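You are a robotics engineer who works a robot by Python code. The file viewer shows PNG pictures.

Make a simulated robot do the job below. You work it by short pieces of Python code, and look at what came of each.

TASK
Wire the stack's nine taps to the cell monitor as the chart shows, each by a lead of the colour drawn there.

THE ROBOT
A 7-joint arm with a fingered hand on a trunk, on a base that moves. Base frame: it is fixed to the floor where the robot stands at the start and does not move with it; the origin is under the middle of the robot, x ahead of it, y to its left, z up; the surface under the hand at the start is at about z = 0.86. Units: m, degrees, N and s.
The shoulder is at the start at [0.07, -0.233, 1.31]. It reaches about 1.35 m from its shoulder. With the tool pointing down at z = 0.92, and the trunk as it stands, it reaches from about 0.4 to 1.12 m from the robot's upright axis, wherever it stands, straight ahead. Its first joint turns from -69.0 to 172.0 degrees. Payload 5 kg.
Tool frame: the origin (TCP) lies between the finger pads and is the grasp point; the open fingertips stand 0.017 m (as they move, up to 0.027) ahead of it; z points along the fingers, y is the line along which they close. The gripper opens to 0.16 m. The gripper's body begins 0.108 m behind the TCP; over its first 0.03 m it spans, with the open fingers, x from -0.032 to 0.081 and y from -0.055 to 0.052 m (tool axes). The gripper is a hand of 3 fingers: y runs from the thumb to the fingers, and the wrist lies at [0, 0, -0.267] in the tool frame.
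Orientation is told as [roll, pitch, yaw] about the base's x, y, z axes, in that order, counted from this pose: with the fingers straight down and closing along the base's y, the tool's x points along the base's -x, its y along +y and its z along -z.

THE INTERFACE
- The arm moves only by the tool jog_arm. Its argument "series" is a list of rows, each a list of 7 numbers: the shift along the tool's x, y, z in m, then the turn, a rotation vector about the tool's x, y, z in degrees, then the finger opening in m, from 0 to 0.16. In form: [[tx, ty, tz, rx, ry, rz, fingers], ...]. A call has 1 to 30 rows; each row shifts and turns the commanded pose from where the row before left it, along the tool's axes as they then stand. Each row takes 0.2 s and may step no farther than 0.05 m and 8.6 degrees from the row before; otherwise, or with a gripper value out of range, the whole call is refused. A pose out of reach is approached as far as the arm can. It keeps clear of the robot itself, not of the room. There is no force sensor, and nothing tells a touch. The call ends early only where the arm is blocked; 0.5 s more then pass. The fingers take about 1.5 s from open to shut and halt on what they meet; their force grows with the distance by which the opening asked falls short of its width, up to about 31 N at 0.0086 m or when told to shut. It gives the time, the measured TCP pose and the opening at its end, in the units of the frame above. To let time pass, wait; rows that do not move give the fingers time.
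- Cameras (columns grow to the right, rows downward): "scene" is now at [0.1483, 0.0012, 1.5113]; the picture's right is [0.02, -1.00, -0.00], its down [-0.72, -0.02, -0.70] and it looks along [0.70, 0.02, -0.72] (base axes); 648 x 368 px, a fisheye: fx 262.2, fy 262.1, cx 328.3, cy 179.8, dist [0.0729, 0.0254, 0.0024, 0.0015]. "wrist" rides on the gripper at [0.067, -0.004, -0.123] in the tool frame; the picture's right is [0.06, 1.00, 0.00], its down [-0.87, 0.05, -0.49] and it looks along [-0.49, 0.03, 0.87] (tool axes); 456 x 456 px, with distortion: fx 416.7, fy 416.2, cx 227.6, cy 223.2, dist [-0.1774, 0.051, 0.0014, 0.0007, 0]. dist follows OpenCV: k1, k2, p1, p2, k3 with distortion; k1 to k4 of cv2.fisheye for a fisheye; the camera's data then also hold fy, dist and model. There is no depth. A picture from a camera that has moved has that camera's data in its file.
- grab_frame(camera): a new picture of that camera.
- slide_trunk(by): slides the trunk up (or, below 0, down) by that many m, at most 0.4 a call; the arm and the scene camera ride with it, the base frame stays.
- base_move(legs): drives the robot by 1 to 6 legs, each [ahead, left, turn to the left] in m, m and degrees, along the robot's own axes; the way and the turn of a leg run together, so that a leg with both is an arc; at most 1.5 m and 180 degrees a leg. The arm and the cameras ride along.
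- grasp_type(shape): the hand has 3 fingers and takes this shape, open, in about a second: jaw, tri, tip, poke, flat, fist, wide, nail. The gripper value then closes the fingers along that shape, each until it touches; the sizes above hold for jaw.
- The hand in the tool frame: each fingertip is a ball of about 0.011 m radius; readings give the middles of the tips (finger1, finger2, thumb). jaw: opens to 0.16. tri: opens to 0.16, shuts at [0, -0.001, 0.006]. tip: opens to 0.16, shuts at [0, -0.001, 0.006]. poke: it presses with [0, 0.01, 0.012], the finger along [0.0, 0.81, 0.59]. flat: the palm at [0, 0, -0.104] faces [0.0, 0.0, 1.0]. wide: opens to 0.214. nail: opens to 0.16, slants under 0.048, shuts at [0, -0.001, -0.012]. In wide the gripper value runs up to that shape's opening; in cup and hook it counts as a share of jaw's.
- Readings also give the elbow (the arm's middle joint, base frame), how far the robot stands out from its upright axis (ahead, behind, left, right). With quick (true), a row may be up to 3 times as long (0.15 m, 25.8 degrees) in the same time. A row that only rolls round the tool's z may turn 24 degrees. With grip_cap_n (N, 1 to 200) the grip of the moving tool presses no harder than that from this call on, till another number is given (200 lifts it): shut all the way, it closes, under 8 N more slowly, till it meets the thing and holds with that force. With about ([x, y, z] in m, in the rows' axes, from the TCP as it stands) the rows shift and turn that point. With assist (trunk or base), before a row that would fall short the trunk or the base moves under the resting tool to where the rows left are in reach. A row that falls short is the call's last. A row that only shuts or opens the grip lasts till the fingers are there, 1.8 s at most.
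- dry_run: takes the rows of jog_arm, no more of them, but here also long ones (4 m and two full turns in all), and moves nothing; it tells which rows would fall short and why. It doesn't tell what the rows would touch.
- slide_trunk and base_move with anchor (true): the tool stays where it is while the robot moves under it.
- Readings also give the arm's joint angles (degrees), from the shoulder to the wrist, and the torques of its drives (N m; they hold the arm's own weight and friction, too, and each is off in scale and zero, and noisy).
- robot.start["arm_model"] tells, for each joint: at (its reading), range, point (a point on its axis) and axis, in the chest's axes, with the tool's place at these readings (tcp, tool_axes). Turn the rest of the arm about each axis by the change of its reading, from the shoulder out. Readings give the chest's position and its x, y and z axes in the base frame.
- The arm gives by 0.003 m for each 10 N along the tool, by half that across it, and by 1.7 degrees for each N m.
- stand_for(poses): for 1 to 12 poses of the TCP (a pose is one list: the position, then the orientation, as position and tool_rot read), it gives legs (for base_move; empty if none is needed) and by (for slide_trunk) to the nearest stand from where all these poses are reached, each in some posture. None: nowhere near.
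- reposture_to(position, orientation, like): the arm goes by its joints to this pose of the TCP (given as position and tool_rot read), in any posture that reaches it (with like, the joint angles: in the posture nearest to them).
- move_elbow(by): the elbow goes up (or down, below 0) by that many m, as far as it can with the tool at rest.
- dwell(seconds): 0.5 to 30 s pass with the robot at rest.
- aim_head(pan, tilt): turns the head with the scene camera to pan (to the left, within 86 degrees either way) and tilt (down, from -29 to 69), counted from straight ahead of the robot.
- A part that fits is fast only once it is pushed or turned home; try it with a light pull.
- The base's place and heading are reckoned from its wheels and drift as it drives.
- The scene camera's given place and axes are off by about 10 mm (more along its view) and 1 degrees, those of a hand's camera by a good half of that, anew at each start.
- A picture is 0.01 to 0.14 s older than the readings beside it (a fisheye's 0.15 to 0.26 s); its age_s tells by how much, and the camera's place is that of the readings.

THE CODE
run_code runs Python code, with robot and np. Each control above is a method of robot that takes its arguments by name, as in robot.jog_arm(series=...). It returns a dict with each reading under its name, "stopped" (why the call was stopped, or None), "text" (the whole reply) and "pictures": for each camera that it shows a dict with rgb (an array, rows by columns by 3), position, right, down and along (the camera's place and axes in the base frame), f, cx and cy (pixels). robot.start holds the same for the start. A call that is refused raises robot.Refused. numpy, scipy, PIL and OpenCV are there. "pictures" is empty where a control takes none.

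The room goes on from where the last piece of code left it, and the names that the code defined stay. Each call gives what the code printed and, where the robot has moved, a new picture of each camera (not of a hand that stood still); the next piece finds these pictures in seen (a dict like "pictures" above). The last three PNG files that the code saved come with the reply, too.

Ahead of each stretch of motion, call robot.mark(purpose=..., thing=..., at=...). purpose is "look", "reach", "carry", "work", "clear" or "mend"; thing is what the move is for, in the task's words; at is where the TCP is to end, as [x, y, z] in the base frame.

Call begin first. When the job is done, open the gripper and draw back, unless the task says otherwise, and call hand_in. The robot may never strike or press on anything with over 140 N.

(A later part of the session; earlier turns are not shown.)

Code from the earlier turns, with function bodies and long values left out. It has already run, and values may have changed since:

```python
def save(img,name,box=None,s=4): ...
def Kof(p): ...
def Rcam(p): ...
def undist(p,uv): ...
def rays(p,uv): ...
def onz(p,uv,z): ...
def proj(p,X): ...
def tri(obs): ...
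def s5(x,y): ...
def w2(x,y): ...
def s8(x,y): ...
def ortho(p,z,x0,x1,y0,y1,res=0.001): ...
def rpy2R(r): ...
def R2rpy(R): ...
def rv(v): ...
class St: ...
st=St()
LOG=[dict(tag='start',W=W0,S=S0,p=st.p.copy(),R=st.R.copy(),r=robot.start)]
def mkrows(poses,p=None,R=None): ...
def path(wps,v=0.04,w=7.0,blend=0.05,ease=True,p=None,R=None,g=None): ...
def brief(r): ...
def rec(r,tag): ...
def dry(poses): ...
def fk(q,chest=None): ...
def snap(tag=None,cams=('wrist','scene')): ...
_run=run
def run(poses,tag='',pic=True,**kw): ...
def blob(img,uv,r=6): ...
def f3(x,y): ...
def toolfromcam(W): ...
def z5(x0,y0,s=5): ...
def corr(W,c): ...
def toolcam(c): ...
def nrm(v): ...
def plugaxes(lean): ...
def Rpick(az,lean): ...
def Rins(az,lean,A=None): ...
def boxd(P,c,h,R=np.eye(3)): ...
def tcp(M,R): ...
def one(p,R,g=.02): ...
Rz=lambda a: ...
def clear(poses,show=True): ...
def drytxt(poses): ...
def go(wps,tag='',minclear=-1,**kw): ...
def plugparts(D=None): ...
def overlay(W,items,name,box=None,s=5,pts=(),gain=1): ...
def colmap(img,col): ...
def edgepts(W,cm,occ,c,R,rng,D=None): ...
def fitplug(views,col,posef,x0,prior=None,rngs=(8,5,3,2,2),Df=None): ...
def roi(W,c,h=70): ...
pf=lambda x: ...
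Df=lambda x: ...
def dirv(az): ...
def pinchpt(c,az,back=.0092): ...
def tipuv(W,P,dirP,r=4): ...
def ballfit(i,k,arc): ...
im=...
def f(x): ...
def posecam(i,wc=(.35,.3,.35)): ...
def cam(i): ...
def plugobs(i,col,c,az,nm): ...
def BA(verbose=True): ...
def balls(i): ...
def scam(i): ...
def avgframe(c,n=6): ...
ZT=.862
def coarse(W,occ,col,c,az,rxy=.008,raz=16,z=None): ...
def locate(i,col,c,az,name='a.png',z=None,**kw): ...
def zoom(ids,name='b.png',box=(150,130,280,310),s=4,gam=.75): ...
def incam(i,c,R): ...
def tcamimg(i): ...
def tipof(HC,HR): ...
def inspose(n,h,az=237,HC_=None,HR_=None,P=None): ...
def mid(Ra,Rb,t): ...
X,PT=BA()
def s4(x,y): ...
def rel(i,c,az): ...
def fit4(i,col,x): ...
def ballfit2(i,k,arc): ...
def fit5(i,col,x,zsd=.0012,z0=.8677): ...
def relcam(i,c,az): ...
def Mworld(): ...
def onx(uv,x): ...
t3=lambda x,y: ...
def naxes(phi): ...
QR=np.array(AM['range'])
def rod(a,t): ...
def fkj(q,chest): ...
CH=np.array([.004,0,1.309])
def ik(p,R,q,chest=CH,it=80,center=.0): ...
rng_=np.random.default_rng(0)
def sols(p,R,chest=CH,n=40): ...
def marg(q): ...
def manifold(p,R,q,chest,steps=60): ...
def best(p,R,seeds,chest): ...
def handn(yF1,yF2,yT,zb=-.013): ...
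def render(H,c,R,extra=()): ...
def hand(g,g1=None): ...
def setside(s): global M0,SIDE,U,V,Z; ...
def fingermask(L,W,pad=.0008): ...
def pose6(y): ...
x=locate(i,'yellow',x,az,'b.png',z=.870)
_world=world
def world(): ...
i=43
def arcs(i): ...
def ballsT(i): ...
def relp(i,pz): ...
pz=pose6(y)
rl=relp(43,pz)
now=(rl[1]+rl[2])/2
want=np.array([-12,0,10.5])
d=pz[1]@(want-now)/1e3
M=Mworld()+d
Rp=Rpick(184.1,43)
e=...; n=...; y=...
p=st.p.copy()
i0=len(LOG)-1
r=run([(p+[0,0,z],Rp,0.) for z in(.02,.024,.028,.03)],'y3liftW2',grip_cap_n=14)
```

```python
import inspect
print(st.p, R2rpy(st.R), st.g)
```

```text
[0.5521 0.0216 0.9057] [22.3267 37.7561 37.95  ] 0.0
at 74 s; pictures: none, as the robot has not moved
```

```python
snap()
from PIL import Image
Image.fromarray(LOG[-1]['S']['rgb']).resize((1296,736),Image.LANCZOS).save('a.png')
Image.fromarray(LOG[-1]['W']['rgb']).resize((912,912),Image.LANCZOS).save('b.png')
print(LOG[-1]['r'].keys())
print(LOG[-1]['r']['text'])
print([ (i,l['tag']) for i,l in enumerate(LOG)])
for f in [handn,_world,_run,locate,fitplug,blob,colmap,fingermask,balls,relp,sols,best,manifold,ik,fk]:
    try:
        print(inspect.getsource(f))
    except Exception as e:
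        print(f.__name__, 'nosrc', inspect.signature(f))
```

```text
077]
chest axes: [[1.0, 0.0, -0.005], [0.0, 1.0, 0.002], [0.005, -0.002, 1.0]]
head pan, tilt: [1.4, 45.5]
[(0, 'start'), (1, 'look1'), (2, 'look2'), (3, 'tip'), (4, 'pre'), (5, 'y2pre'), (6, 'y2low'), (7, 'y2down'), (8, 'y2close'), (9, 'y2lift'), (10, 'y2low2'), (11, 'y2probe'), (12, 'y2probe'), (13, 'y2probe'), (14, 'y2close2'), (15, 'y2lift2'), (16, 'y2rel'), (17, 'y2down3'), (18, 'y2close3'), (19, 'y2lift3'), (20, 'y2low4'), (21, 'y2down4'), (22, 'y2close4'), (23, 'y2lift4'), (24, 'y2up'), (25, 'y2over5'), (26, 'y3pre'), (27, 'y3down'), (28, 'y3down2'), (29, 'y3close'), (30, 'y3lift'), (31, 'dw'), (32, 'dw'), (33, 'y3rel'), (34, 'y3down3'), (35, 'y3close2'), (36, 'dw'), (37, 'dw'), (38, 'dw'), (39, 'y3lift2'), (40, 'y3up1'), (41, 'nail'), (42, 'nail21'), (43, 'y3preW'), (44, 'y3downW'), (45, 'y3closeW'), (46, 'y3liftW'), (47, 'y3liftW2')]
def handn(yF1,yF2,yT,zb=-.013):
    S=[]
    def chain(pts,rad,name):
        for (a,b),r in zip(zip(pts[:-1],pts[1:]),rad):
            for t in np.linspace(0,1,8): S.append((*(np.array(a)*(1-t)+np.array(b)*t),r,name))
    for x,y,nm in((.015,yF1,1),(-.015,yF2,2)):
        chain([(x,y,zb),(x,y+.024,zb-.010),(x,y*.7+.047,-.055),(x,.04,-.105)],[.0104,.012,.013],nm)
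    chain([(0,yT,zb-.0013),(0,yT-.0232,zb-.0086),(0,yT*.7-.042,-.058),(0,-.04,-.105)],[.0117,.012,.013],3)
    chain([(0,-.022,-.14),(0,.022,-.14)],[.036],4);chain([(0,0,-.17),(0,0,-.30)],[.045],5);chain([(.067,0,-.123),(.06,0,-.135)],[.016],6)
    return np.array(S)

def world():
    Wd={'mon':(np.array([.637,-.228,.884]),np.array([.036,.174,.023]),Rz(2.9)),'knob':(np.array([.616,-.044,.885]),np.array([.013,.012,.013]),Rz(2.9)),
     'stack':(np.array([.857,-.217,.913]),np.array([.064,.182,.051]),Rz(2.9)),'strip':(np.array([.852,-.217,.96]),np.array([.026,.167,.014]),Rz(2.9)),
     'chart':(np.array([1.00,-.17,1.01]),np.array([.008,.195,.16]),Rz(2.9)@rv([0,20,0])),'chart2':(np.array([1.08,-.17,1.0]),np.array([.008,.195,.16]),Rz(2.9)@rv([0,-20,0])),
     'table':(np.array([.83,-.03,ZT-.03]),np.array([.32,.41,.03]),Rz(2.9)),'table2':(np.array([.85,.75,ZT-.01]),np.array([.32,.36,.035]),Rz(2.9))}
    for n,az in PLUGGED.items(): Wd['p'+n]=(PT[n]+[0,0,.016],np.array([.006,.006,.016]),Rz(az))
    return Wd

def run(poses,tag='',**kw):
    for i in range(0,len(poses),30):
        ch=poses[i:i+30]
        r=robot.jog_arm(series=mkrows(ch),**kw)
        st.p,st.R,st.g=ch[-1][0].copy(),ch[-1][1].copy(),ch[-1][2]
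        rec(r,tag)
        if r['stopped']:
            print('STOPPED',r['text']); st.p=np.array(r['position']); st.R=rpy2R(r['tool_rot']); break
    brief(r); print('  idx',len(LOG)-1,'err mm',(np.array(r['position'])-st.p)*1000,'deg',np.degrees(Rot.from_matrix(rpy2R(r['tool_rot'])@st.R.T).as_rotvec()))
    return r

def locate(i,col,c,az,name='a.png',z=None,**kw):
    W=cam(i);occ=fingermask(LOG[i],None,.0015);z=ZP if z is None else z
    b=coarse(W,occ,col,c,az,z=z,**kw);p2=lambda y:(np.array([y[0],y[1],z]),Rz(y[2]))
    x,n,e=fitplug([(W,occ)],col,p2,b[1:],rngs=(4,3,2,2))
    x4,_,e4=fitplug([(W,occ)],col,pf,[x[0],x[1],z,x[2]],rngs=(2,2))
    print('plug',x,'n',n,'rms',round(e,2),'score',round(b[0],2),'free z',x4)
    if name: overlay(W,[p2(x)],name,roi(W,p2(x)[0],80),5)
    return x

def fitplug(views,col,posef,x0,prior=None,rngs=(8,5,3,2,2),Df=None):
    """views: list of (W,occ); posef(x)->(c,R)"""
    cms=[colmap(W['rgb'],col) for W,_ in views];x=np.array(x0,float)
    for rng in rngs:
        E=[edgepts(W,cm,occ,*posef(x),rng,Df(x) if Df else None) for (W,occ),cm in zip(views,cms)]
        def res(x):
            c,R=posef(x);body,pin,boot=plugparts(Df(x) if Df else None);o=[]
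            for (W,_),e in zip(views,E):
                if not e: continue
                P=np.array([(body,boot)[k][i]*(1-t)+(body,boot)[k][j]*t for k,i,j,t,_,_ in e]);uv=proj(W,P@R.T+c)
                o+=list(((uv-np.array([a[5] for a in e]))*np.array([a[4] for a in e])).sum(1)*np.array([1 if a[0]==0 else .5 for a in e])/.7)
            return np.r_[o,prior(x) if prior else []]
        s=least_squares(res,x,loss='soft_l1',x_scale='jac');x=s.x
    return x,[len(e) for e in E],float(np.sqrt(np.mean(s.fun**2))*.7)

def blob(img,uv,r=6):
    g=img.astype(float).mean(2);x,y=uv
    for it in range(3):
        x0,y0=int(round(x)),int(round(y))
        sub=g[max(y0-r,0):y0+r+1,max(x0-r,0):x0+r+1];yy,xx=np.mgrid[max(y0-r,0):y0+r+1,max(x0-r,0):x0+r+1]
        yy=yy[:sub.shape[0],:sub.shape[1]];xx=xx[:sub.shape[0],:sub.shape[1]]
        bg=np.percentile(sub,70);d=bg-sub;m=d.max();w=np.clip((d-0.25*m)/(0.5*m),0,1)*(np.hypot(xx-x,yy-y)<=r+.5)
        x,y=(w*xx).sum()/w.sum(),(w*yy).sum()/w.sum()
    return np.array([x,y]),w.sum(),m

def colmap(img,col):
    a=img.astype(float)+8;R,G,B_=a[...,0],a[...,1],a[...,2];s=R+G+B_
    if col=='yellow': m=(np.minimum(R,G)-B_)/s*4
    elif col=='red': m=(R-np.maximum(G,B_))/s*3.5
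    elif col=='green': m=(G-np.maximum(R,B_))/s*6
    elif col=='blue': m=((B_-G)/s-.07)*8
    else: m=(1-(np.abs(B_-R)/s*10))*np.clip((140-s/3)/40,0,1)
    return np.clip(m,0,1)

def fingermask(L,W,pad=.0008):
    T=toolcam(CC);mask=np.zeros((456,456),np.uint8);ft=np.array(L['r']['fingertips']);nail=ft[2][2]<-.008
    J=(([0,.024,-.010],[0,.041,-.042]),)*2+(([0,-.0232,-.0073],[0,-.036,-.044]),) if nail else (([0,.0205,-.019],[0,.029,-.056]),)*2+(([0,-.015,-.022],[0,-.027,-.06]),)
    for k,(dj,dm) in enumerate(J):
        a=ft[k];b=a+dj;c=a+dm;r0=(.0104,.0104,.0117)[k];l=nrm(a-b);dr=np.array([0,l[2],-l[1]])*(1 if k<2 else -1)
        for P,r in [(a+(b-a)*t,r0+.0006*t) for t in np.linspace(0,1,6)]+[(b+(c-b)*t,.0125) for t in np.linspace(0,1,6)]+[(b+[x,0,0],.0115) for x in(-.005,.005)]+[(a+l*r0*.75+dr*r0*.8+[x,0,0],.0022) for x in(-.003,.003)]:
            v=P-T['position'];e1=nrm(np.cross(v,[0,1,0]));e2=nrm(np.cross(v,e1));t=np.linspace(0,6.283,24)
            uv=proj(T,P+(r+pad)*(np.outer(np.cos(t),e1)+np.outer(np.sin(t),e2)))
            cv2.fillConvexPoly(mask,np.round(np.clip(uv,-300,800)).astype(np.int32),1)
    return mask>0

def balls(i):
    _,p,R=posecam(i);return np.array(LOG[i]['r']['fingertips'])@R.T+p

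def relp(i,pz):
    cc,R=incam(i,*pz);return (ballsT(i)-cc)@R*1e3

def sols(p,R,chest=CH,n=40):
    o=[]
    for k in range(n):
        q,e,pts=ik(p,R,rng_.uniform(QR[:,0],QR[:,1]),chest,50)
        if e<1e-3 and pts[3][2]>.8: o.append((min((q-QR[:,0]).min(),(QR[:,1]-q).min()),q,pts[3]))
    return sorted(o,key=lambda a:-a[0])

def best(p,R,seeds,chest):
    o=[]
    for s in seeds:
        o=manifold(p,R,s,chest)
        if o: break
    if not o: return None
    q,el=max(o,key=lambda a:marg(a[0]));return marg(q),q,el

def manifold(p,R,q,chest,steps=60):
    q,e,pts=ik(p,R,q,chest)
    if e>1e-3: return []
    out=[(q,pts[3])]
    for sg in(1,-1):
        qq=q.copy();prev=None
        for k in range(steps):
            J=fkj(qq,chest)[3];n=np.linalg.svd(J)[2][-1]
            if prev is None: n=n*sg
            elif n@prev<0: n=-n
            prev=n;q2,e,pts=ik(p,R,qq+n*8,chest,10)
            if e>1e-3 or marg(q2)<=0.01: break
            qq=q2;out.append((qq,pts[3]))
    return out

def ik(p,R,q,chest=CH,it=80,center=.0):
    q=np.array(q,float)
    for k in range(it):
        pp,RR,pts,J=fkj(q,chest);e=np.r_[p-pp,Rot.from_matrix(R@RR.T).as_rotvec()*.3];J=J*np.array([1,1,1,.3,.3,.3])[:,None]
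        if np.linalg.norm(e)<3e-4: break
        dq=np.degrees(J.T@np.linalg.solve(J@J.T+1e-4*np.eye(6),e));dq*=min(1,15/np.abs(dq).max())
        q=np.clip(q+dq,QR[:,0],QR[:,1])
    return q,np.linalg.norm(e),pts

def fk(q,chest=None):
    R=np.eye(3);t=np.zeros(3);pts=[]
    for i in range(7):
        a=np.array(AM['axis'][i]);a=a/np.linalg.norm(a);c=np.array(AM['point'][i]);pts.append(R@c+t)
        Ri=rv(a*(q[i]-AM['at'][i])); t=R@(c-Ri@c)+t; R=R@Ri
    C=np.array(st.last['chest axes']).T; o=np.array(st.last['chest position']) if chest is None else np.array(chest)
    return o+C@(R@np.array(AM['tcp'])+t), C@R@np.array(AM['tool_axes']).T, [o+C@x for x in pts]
at 76 s; pictures: a.png, b.png
```

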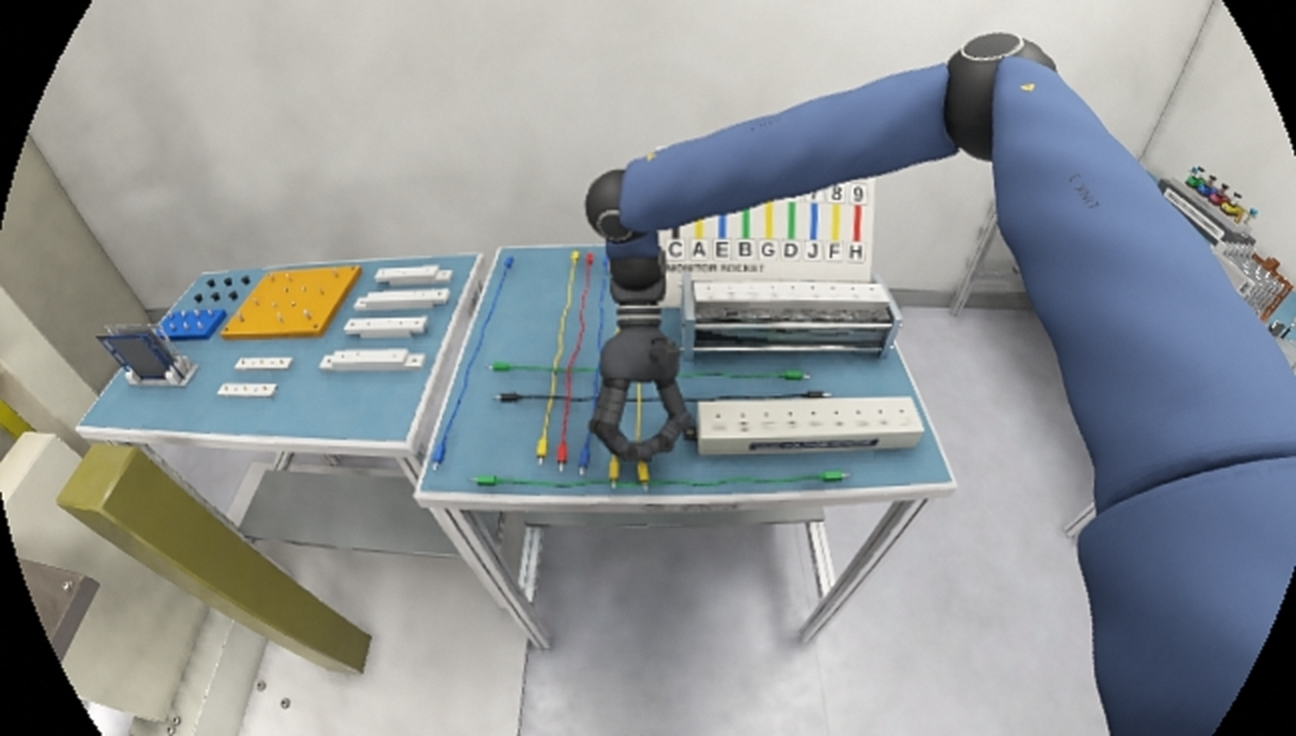

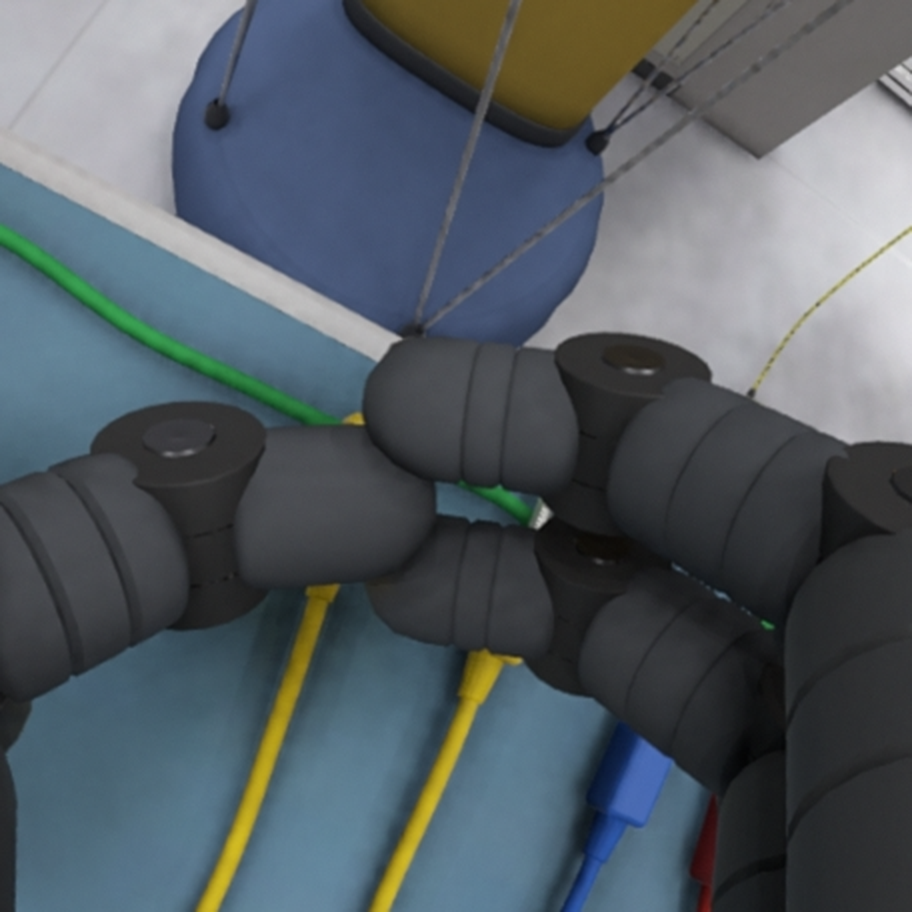

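```python
def Rdown(al):  # tool x azimuth al, fingers down
    x=dirv(al) if False else np.array([np.cos(np.radians(al)),np.sin(np.radians(al)),0]);z=np.array([0,0,-1.]);return np.array([x,np.cross(z,x),z]).T
def Rlev(be,tilt=0):
    z=np.array([np.cos(np.radians(be)),np.sin(np.radians(be)),0]);x=np.array([0,0,1.]);return np.array([x,np.cross(z,x),z]).T@rv([0,-tilt,0])
print(Rlev(0,5)[:,2])
KEY={'near0':([.555,.025,.865],Rdown(0)),'near1':([.59,.2,.865],Rdown(0)),'near2':([.58,.335,.865],Rdown(0)),
 'left':([.7,.25,.865],Rdown(-90)),'left2':([.53,.25,.865],Rdown(-90)),'mid':([.75,.08,.865],Rdown(-110)),'mid2':([.88,.1,.865],Rdown(-150)),'far':([1.08,.15,.865],Rdown(-179)),
 'sJ':(PT['J']+[0,0,.026],Rlev(25)),'sH':(PT['H']+[0,0,.026],Rlev(0)),'sF':(PT['F']+[0,0,.026],Rlev(0)),'sA':(PT['A']+[0,0,.026],Rlev(-20)),
 't9':(PT['9']+[0,0,.026],Rlev(25)),'t9b':(PT['9']+[0,0,.026],Rlev(-30)),'t7':(PT['7']+[0,0,.026],Rlev(-30)),'t1':(PT['1']+[0,0,.026],Rlev(-30))}
def tob(p,R,b):
    Rb=Rz(b[2]);return Rb.T@(np.array(p)-[b[0],b[1],0]),Rb.T@R
def allsol(p,R,ch,n=14):
    o=[]
    for k in range(n):
        q,e,pts=ik(p,R,rng_.uniform(QR[:,0],QR[:,1]),ch,40)
        if e<1e-3 and not any(np.abs(q-a).max()<12 for a,_ in o): o+=manifold(p,R,q,ch,40)
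    return o
import time
t0=time.time()
for b,dz in [((-.2,0,0),0),((-.2,.15,0),0)]:
    print('base',b,dz)
    for k,(p,R) in KEY.items():
        o=allsol(*tob(p,R,b),CH+[0,0,dz])
        s=''
        for sg in(-1,1):
            oo=[a for a in o if a[0][5]*sg>0]
            if oo:
                q,el=max(oo,key=lambda a:marg(a[0]));s+=f' | m{marg(q):3.0f} {np.round(q).astype(int)} el {el[1]:.2f},{el[2]:.2f}'
        print(k.ljust(6),s)
    print(time.time()-t0)
```

```text
[ 0.9962  0.     -0.0872]
base (-0.2, 0, 0) 0
near0   | m  1 [  87   18  -97   94  -83   -3 -105] el -0.37,1.28 | m 23 [ 104   13 -121   97  -61   10  -98] el -0.33,1.42
near1   | m  1 [  87    0  -97   73  -83    0 -106] el -0.19,1.28 | m 19 [ 101   -4 -120   78  -62   17  -97] el -0.16,1.40
near2   | m  0 [  86  -15  -96   56  -84    0 -109] el -0.05,1.27 | m  7 [  93  -16 -109   59  -74   13 -103] el -0.04,1.33
left    | m  2 [  48  -21  -28   59   23 -112 -167] el -0.01,0.99 | m  8 [  93  -15 -116   44  -73   21  -28] el -0.05,1.32
left2   | m  1 [ 87  -4 -97  78 -83  -1  -9] el -0.16,1.28 | m 16 [  99   -7 -114   81  -66   13   -1] el -0.13,1.39
mid     | m 20 [  98   -2 -125   56  -64   26   -8] el -0.18,1.37
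mid2    | m  8 [ 74 -15  -6  12 -26 -87 -78] el -0.08,1.20
far    
sJ      | m 38 [  2  20  17 106 -42  -6 120] el -0.44,0.79 | m 35 [  0  48 -11 108  -7   0 137] el -0.64,0.93
sH      | m 30 [ 36  59 -77 114  54 -34 134] el -0.69,1.05
sF      | m 29 [ 30  50 -69 115  55 -35 123] el -0.64,0.98
sA      | m 22 [  9  -1 -37 108  61 -17  71] el -0.20,0.76
t9      | m 49 [ 26  26   1  83 -34  -5 121] el -0.47,0.87 | m 37 [ 29  38 -19  85 -18   0 135] el -0.57,0.93
t9b     | m 34 [ 29  11 -22  86  49 -29  88] el -0.33,0.85
t7      | m 29 [ 31   7 -27  85  55 -28  85] el -0.29,0.85
t1      | m 17 [  83   16 -113   83   -1  -98 -153] el -0.36,1.23
4.813418388366699
base (-0.2, 0.15, 0) 0
near0   | m  4 [  90   32 -100  100  -80   -2 -112] el -0.50,1.30 | m 21 [ 106   26 -126  103  -59    9 -106] el -0.45,1.44
near1   | m  0 [  86   15  -95   86  -84   -3 -109] el -0.34,1.28 | m 23 [ 105    9 -124   90  -58   14  -99] el -0.29,1.43
near2  
left    | m  0 [ 86   4 -95  60 -84   0 -34] el -0.23,1.27 | m 22 [ 100    0 -124   67  -62   23  -21] el -0.20,1.39
left2   | m  2 [ 88  12 -97  93 -82  -2  -9] el -0.31,1.29 | m 24 [ 104    6 -121   96  -60   11   -1] el -0.26,1.43
mid     | m 21 [ 100   11 -125   66  -63   22  -13] el -0.31,1.39
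mid2    | m 17 [ 71  -6  -1  20 -58 -92 -57] el -0.18,1.16
far    
sJ      | m 25 [  8  21  33  95 -59  -1 116] el -0.45,0.80 | m 45 [  1  34  19  97 -39   8 126] el -0.56,0.85
sH      | m 34 [  0  12  22 110 -24 -19 110] el -0.36,0.76
sF      | m 31 [ 25  64 -62 113  45 -28 140] el -0.72,1.07
sA      | m 30 [  6  11 -28 114  53 -25  79] el -0.32,0.76
t9      | m 20 [ 80  -3 103  68  63 -94 -79] el -0.24,1.21 | m  6 [  92   53 -141   71   48    1 -165] el -0.67,1.29
t9b     | m 45 [ 28  22 -18  85  38 -31 101] el -0.44,0.87
t7      | m 39 [ 28  16 -18  87  43 -30  93] el -0.38,0.85
t1      | m 24 [ 31   3 -29  84  60 -26  81] el -0.24,0.85
9.418492317199707
at 76 s; pictures: none, as the robot has not moved
```

```python
SEEDH=[np.array(s,float) for s in([92,53,-141,71,48,1,-165],[104,13,-121,97,-61,10,-98],[110,30,-130,100,30,-30,-140],[100,0,-124,67,-62,23,-21],[100,10,-120,100,20,-70,-140])]
def besth(p,R,ch):
    bq=None
    for s in SEEDH:
        q,e,pts=ik(p,R,s,ch,40)
        if e<1e-3 and q[2]<-60 and q[6]<60:
            o=manifold(p,R,q,ch,14)
            q,el=max(o,key=lambda a:marg(a[0]));return marg(q),q,el
    return -1,None,None
ks=['near0','near2','left','mid','mid2','sJ','sF','sA','t9','t9b','t1']
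t0=time.time();res=[]
for bx in(-.2,-.1,0,.1):
  for by in(0,.15,.3):
    for th in(0,-25,25):
      for dz in(-.25,-.1,.1):
        b=(bx,by,th);m=[]
        for k in ['sJ','sF','sA','t9','t9b','t1','near0','near2','left','mid','mid2']:
            m.append(besth(*tob(*KEY[k],b),CH+[0,0,dz])[0])
            if sum(x<0 for x in m)>=3: break
        res.append((np.sum(np.minimum(m,15))-30*(11-len(m)),b,dz,np.round(m).astype(int)))
  print(time.time()-t0)
for r_ in sorted(res,key=lambda a:-a[0])[:15]: print(r_)
```

```text
14.091321229934692
30.543515920639038
42.74359846115112
51.58313274383545
(np.float64(118.71355647388869), (-0.2, 0.3, 0), -0.1, array([-1, -1, 15, 11, 11, 23, 18, 24, 20, 19,  8]))
(np.float64(114.90420305977939), (0, 0.3, -25), -0.25, array([-1, -1,  4,  9, 18, 24, 24, 17, 19, 24, 14]))
(np.float64(114.00732067777004), (-0.1, 0.3, -25), -0.25, array([ 1, -1, 16, 14, 21, 35, 24, 13, 13, 18, -1]))
(np.float64(109.57344226209207), (-0.1, 0.3, -25), -0.1, array([ 0, -1, 16, 12, 15, 28, 23, 12, 13, 20, -1]))
(np.float64(107.4886439021036), (-0.2, 0.3, 0), -0.25, array([-1, -1, 16,  9, 13, 35, 15, 22, 17, 13, -1]))
(np.float64(107.18564614411153), (0, 0.3, -25), -0.1, array([-1, -1,  7,  7,  5, 23, 24, 15, 17, 23, 16]))
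(np.float64(106.80982295740338), (-0.2, 0.3, 0), 0.1, array([ 5, -1,  8, 20, 10, 10, 23, 23, 22, 22, -1]))
(np.float64(106.6845804505513), (-0.2, 0.15, 0), -0.25, array([-1, -1, 13,  6, 23, 22, 18, 20, 17, 16, -1]))
(np.float64(106.09877617363095), (-0.2, 0.3, 25), 0.1, array([-1, -1,  1, 20,  6, 11, 19, 23, 22, 22, 20]))
(np.float64(102.71027986889918), (-0.1, 0.15, 0), -0.25, array([-1, -1,  3,  0, 20, 12, 20, 23, 23, 18, 14]))
(np.float64(100.41550681701503), (-0.2, 0.15, 0), -0.1, array([-1, -1, 10,  4, 14, 22, 21, 20, 20, 19, -1]))
(np.float64(98.75813093593524), (-0.1, 0.3, 0), 0.1, array([-1, -1,  0, 11,  0, 19, 23, 24, 24, 23, 23]))
(np.float64(98.54283776038852), (-0.1, 0.3, 0), -0.1, array([-1, -1,  6,  4,  0, 23, 18, 24, 23, 20, 18]))
(np.float64(97.08610505226578), (-0.2, 0.15, 0), 0.1, array([-1, -1,  7,  8, 10, 25, 24, 20, 22, 22, -1]))
(np.float64(97.03121338059017), (-0.1, 0.3, -25), 0.1, array([ 2, -1,  8, 15, 10, 11, 25, 11, 12, 19, -1]))
at 76 s; pictures: none, as the robot has not moved
```

```python
def Rlev2(be,tilt=0,sk=8.5): return Rlev(be,tilt)@rv([0,0,-sk])
print(Rlev2(0))
KEY.update({'sJ':(PT['J']+[0,0,.026],Rlev2(25)),'sH':(PT['H']+[0,0,.026],Rlev2(0)),'sF':(PT['F']+[0,0,.026],Rlev2(0)),'sA':(PT['A']+[0,0,.026],Rlev2(-20)),'sC':(PT['C']+[0,0,.026],Rlev2(0)),
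 't9':(PT['9']+[0,0,.026],Rlev2(25)),'t9b':(PT['9']+[0,0,.026],Rlev2(-30)),'t7':(PT['7']+[0,0,.026],Rlev2(-30)),'t1':(PT['1']+[0,0,.026],Rlev2(-30))})
SEEDH=[np.array(s,float) for s in([92,53,-141,71,48,1,-165],[104,13,-121,97,-61,10,-98],[130,70,-130,100,30,-30,-140],[100,0,-124,67,-62,23,-21],[100,10,-120,100,20,-70,-140])]
t0=time.time();res=[]
while time.time()-t0<50:
    b=(rng_.uniform(-.45,.15),rng_.uniform(-.4,.45),rng_.uniform(-30,80));dz=rng_.uniform(-.45,.2);m=[]
    for k in ['sF','sJ','sC','sA','t9','t9b','t1','near0','near2','left','mid','mid2']:
        m.append(besth(*tob(*KEY[k],b),CH+[0,0,dz])[0])
        if m[0]<2 or sum(x<0 for x in m)>=3: break
    res.append((np.sum(np.minimum(m,12))-30*(12-len(m)),np.round(b,2),round(dz,2),np.round(m).astype(int)))
print(len(res))
for r_ in sorted(res,key=lambda a:-a[0])[:15]: print(r_)
```

```text
[[ 0.      0.      1.    ]
 [ 0.1478 -0.989   0.    ]
 [ 0.989   0.1478  0.    ]]
249
(np.float64(113.64502437469756), array([-0.33,  0.22, 71.17]), 0.12, array([10,  4,  5, -1, 18, 50, 39, 32, 31, 34, 43, 29]))
(np.float64(105.36360559047202), array([-0.21,  0.4 , 79.03]), 0.13, array([10, -1,  4, 11, -1, 32, 29, 11, 28, 31, 20, 21]))
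(np.float64(99.4545629898242), array([-0.22,  0.34, 69.03]), 0.17, array([ 7, -1,  2,  9, -1, 44, 33, 36, 32, 42, 39, 49]))
(np.float64(88.5099022609295), array([ -0.23,   0.36, -17.68]), -0.43, array([ 3,  6,  5, 27, 21, 21, 37, 14, 14,  4, -1, -1]))
(np.float64(50.282644239591804), array([ -0.3 ,   0.12, -12.66]), -0.4, array([ 9,  3, 16, 23, 13, 27, 28, 18, -1, -1, -1]))
(np.float64(48.554427326936235), array([ -0.27,   0.29, -25.8 ]), -0.35, array([ 6,  9,  7, 32, 13, 23, 26, 18, -1, -1, -1]))
(np.float64(44.726770649349376), array([ -0.11,   0.09, -27.86]), -0.43, array([15,  1, 15,  5, 14, 36, 17, 19, -1, -1, -1]))
(np.float64(34.00882276219866), array([-0.41,  0.22, -1.99]), -0.38, array([ 3,  3,  6, 35, 15, 19, 30,  8, -1, -1, -1]))
(np.float64(14.871822861198936), array([-0.37, -0.33, 76.18]), 0.2, array([13, -1, 14,  6, -1, 31, 28, 29, 22, -1]))
(np.float64(14.304587925851052), array([-0.4 , -0.1 , -2.19]), -0.43, array([22,  5, 31, 19, 14, 31, 13, -1, -1, -1]))
(np.float64(14.097451071895307), array([ -0.37,   0.24, -23.16]), -0.36, array([ 9, 11, 13, 34, -1, 22, 16,  9, -1, -1]))
(np.float64(10.436899738362115), array([ -0.33,   0.34, -24.43]), -0.35, array([ 6, 11,  9, 25, -1, 22, 24, 13, -1, -1]))
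(np.float64(5.427945104695084), array([-0.37,  0.14,  0.99]), -0.39, array([ 2, -1,  8, 26, 13, 23, 36, 10, -1, -1]))
(np.float64(4.835384348534333), array([ -0.37,  -0.03, -19.22]), -0.36, array([19,  6, 26, 25, 19, 21,  1, -1, -1, -1]))
(np.float64(3.212272877515403), array([ -0.38,  -0.04, -17.2 ]), -0.33, array([16,  6, 23, 25, 18, 22,  1, -1, -1, -1]))
at 76 s; pictures: none, as the robot has not moved
```

```python
for ids,n in(([21,22,23,24],'a.png'),([35,38,39,40],'b.png'),([13,14,15,19],'c.png')):
    zoom(ids,n,box=(140,120,310,330),s=3)
for i in (8,9,14,15,18,19,21,22,23,24,29,30,35,38,39,40,44,45,46):
    r=LOG[i]['r'];print(i,LOG[i]['tag'],r['time'],r['opening'],np.round(np.array(r['fingertips'])*1e3,1).tolist(),np.round((balls(i)[:,2]-ZT)*1e3,1),r['tool_rot'])
```

```text
8 y2close 16.5 0.0054 [[15.3, 6.6, 3.2], [-14.8, 14.3, 6.3], [0.0, -10.9, 4.1]] [31.6 11.4 13.1] [35.1, 45.7, 44.7]
9 y2lift 17.9 0.0026 [[14.7, 11.8, 7.5], [-15.1, 12.1, 6.2], [-0.2, -14.8, 5.1]] [60.4 40.  40.5] [34.9, 45.5, 44.6]
14 y2close2 22.0 0.0093 [[15.4, 3.6, 0.8], [-14.8, 15.0, 5.0], [0.0, -7.5, -0.1]] [29.4 11.  15.5] [30.8, 41.7, 44.1]
15 y2lift2 23.1 0.0044 [[15.1, 4.2, 2.5], [-14.5, 7.7, 3.2], [0.1, -8.1, 1.3]] [40.9 22.1 27. ] [30.7, 41.7, 44.1]
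18 y2close3 27.1 0.0119 [[14.8, 14.2, 5.1], [-14.7, 14.3, 4.9], [0.3, -14.3, 2.9]] [31.6 12.1 12.5] [30.7, 41.5, 41.7]
19 y2lift3 28.4 0.0001 [[15.2, 8.0, 6.1], [-15.3, 8.2, 5.5], [-0.2, -9.5, 4.8]] [54.9 35.1 38.8] [30.8, 41.5, 41.6]
21 y2down4 30.2 0.0171 [[14.6, 19.0, 6.0], [-15.3, 18.3, 6.0], [-0.3, -19.4, 3.7]] [34.6 14.4 11.5] [30.7, 41.7, 41.1]
22 y2close4 31.3 0.0029 [[15.3, 5.2, 7.5], [-15.0, 14.7, 5.9], [-0.1, -14.9, 4.6]] [27.9 12.5 11.9] [31.0, 41.6, 41.2]
23 y2lift4 32.3 0.0029 [[14.7, 3.2, 4.3], [-14.3, 13.3, 5.8], [0.2, -13.1, 2.9]] [40.  23.7 25. ] [30.9, 41.5, 41.1]
24 y2up 34.6 0.0029 [[14.7, 3.2, 4.3], [-14.3, 13.3, 5.8], [0.2, -13.1, 2.9]] [132.3 123.5 121.1] [25.8, 23.5, 46.6]
29 y3close 47.3 0.0 [[15.1, 13.9, 6.3], [-15.5, 5.0, 4.5], [0.1, -7.9, 2.7]] [13.6 30.2 17.4] [27.0, -37.4, 151.4]
30 y3lift 48.7 0.0 [[15.3, 7.8, 6.5], [-14.7, 6.1, 5.2], [-0.3, -8.1, 4.2]] [35.  53.6 40.4] [26.9, -37.5, 151.4]
35 y3close2 55.2 0.0039 [[14.3, 14.7, 5.8], [-14.4, 8.9, 6.0], [0.3, -13.5, 5.0]] [13.2 28.4 12.2] [26.7, -37.6, 154.9]
38 dw 56.7 0.0026 [[15.3, 13.7, 7.5], [-15.3, 9.2, 4.7], [0.6, -13.1, 4.5]] [11.1 30.1 12.6] [26.8, -37.6, 154.9]
39 y3lift2 58.1 0.0026 [[15.3, 13.7, 7.5], [-15.3, 9.2, 4.7], [0.6, -13.1, 4.5]] [52.1 71.2 53.6] [26.7, -37.6, 154.9]
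40 y3up1 60.3 0.0002 [[14.9, 8.3, 5.4], [-14.6, 7.9, 5.4], [-0.5, -7.5, 3.3]] [194.5 199.2 193.1] [22.3, -9.5, 140.5]
44 y3downW 69.1 0.0124 [[15.0, 15.8, -12.1], [-15.0, 15.7, -12.1], [0.4, -17.5, -13.9]] [37.1 18.8 19.5] [22.4, 37.5, 38.1]
45 y3closeW 70.9 0.0018 [[14.8, 7.9, -13.2], [-14.9, 13.2, -11.0], [0.3, -13.7, -14.1]] [35.6 17.5 20.9] [22.4, 37.4, 38.1]
46 y3liftW 72.1 0.0 [[15.1, 6.2, -13.1], [-15.3, 7.4, -12.9], [-0.4, -9.1, -14.1]] [50.3 32.  37. ] [22.4, 37.4, 38.1]
at 76 s; pictures: none, as the robot has not moved
```

```python
import os
print(os.getcwd(), [(f,os.path.getmtime(f)) for f in os.listdir('.') if f.endswith('png')][:10])
def strip(ids,name,box=(140,120,310,330),s=3,gam=.75,key='W'):
    x0,y0,x1,y1=box
    im=(255*(np.concatenate([LOG[k][key]['rgb'][y0:y1,x0:x1] for k in ids],1)/255.)**gam).astype(np.uint8)
    Image.fromarray(im).resize((int(im.shape[1]*s),int(im.shape[0]*s)),Image.LANCZOS).save(name)
strip([21,22,23,24],'p1.png',s=2.5);strip([35,38,39,40],'p2.png',s=2.5)
```

```text
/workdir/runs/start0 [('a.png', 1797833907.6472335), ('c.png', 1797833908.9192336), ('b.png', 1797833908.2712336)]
at 76 s; pictures: p1.png, p2.png
```

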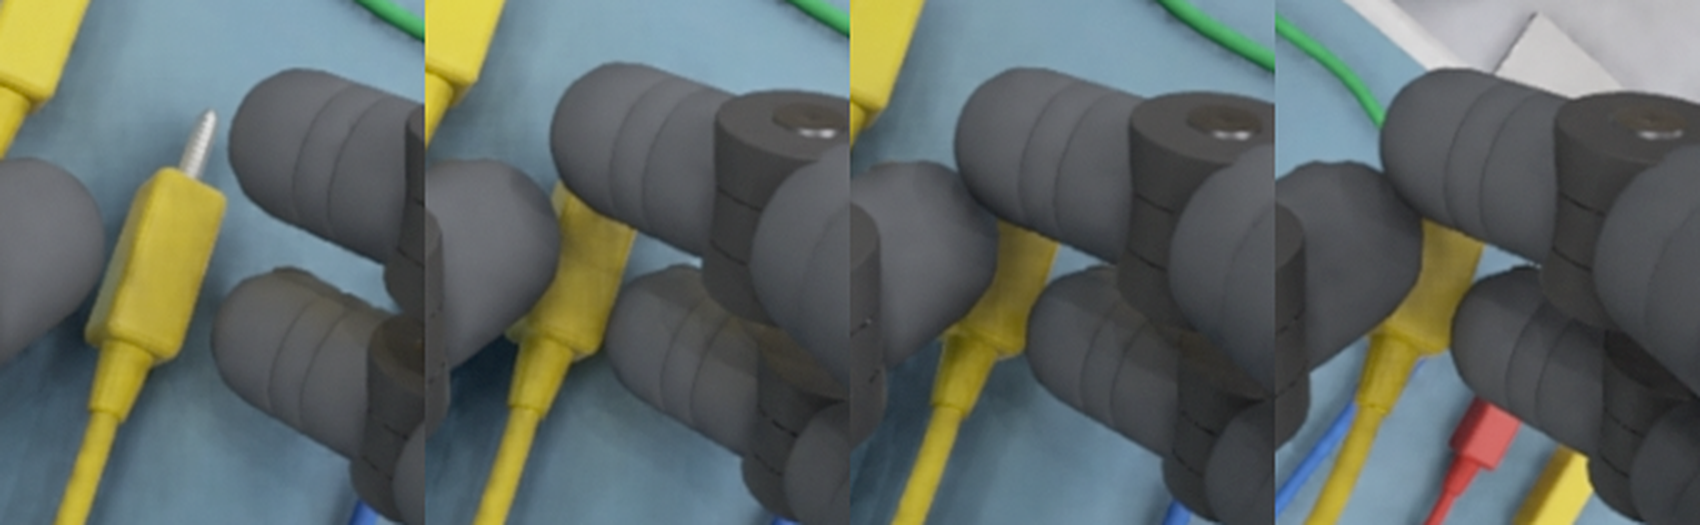

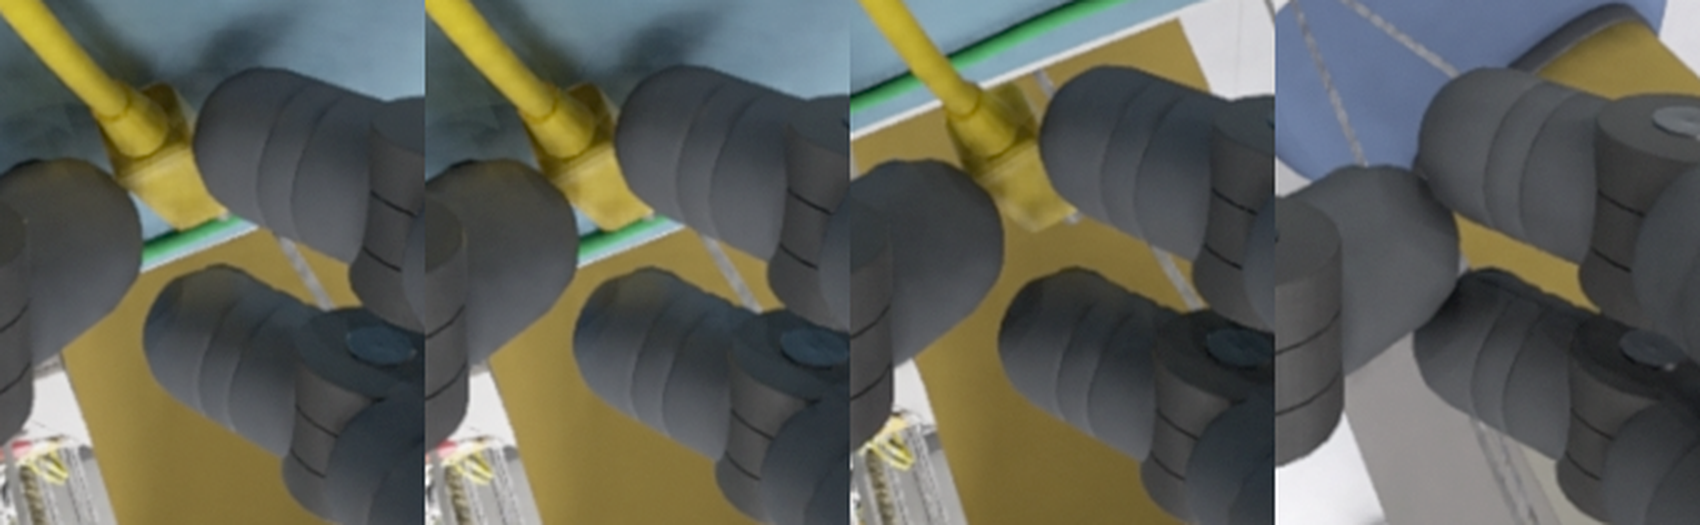

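```python
strip([24,25,39,40],'p1.png',box=(0,0,456,456),s=1)
im=np.concatenate([np.concatenate([LOG[k]['S']['rgb'][90:270,230:480] for k in ks],1) for ks in([23,24,25],[39,40,41])],0)
Image.fromarray(im).resize((im.shape[1]*2,im.shape[0]*2),Image.LANCZOS).save('p2.png')
for i in (22,23,24,25,39,40): print(i,LOG[i]['r']['text'][:420].replace('\n',' | '),'\n')
```

```text
Traceback (most recent call last):
  File "code63", line 2, in <module>
    im=np.concatenate([np.concatenate([LOG[k]['S']['rgb'][90:270,230:480] for k in ks],1) for ks in([23,24,25],[39,40,41])],0)
                                       ~~~~~~~~~~~^^^^^^^
TypeError: 'NoneType' object is not subscriptable
at 76 s; pictures: p1.png
```

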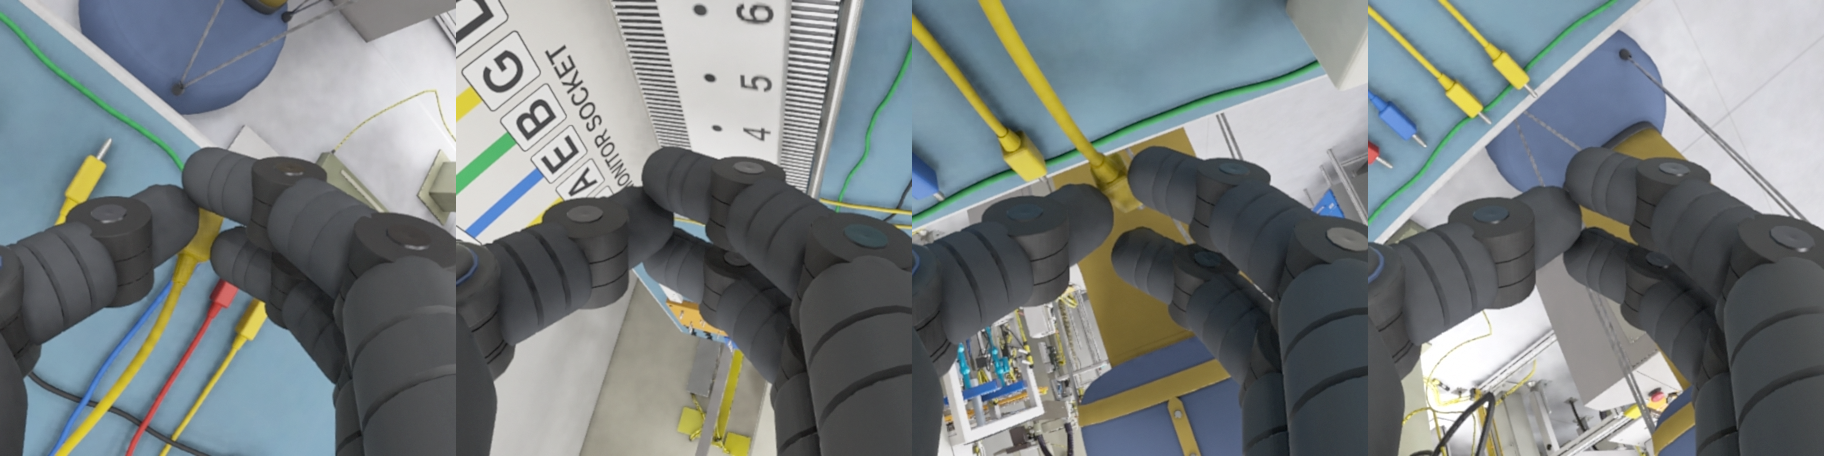

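```python
import linecache
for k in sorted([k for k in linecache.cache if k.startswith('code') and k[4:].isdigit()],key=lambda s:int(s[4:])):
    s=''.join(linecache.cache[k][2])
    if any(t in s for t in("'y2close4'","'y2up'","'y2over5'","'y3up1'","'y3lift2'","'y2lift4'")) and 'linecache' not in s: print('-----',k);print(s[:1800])
print([i for i in range(20,48) if LOG[i]['S'] is not None])
strip([24,39],'p2.png',box=(230,90,480,270),s=3,gam=1,key='S')
```

```text
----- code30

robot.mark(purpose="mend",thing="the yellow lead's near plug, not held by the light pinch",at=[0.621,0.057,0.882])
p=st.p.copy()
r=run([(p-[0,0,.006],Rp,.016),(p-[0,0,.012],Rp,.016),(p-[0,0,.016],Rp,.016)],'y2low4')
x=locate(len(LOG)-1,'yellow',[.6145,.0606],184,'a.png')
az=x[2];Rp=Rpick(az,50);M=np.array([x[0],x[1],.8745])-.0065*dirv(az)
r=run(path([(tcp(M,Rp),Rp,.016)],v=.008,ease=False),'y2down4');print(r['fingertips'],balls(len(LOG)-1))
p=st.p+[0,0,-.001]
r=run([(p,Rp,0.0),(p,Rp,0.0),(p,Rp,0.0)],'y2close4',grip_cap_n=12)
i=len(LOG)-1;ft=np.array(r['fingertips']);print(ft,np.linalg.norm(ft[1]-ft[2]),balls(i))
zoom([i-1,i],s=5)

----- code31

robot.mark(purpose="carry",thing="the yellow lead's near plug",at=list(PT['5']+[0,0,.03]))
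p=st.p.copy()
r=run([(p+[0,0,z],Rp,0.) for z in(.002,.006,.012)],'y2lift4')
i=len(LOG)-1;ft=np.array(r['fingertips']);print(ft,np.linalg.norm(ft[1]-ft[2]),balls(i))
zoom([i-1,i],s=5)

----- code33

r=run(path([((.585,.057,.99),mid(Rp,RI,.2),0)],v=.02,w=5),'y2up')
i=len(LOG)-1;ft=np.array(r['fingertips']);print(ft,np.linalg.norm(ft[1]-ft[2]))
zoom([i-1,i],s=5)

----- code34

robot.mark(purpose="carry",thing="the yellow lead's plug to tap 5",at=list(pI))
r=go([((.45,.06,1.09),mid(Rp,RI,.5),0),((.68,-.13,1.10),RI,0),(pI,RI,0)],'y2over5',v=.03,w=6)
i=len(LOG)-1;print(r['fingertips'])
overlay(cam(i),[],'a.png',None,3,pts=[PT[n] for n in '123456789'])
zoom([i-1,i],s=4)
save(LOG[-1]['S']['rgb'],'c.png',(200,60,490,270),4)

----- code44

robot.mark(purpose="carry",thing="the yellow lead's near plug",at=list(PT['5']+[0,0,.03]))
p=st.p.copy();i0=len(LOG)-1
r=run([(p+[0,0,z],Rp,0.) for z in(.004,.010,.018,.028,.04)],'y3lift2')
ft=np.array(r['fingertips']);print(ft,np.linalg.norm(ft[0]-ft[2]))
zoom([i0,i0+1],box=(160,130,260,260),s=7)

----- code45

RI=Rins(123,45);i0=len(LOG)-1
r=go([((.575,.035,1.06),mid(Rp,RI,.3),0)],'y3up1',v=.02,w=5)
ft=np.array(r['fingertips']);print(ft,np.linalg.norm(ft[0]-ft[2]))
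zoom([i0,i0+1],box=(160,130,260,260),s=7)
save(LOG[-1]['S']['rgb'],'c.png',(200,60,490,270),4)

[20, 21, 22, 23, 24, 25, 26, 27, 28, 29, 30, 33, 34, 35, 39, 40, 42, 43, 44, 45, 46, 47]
at 76 s; pictures: p2.png
```

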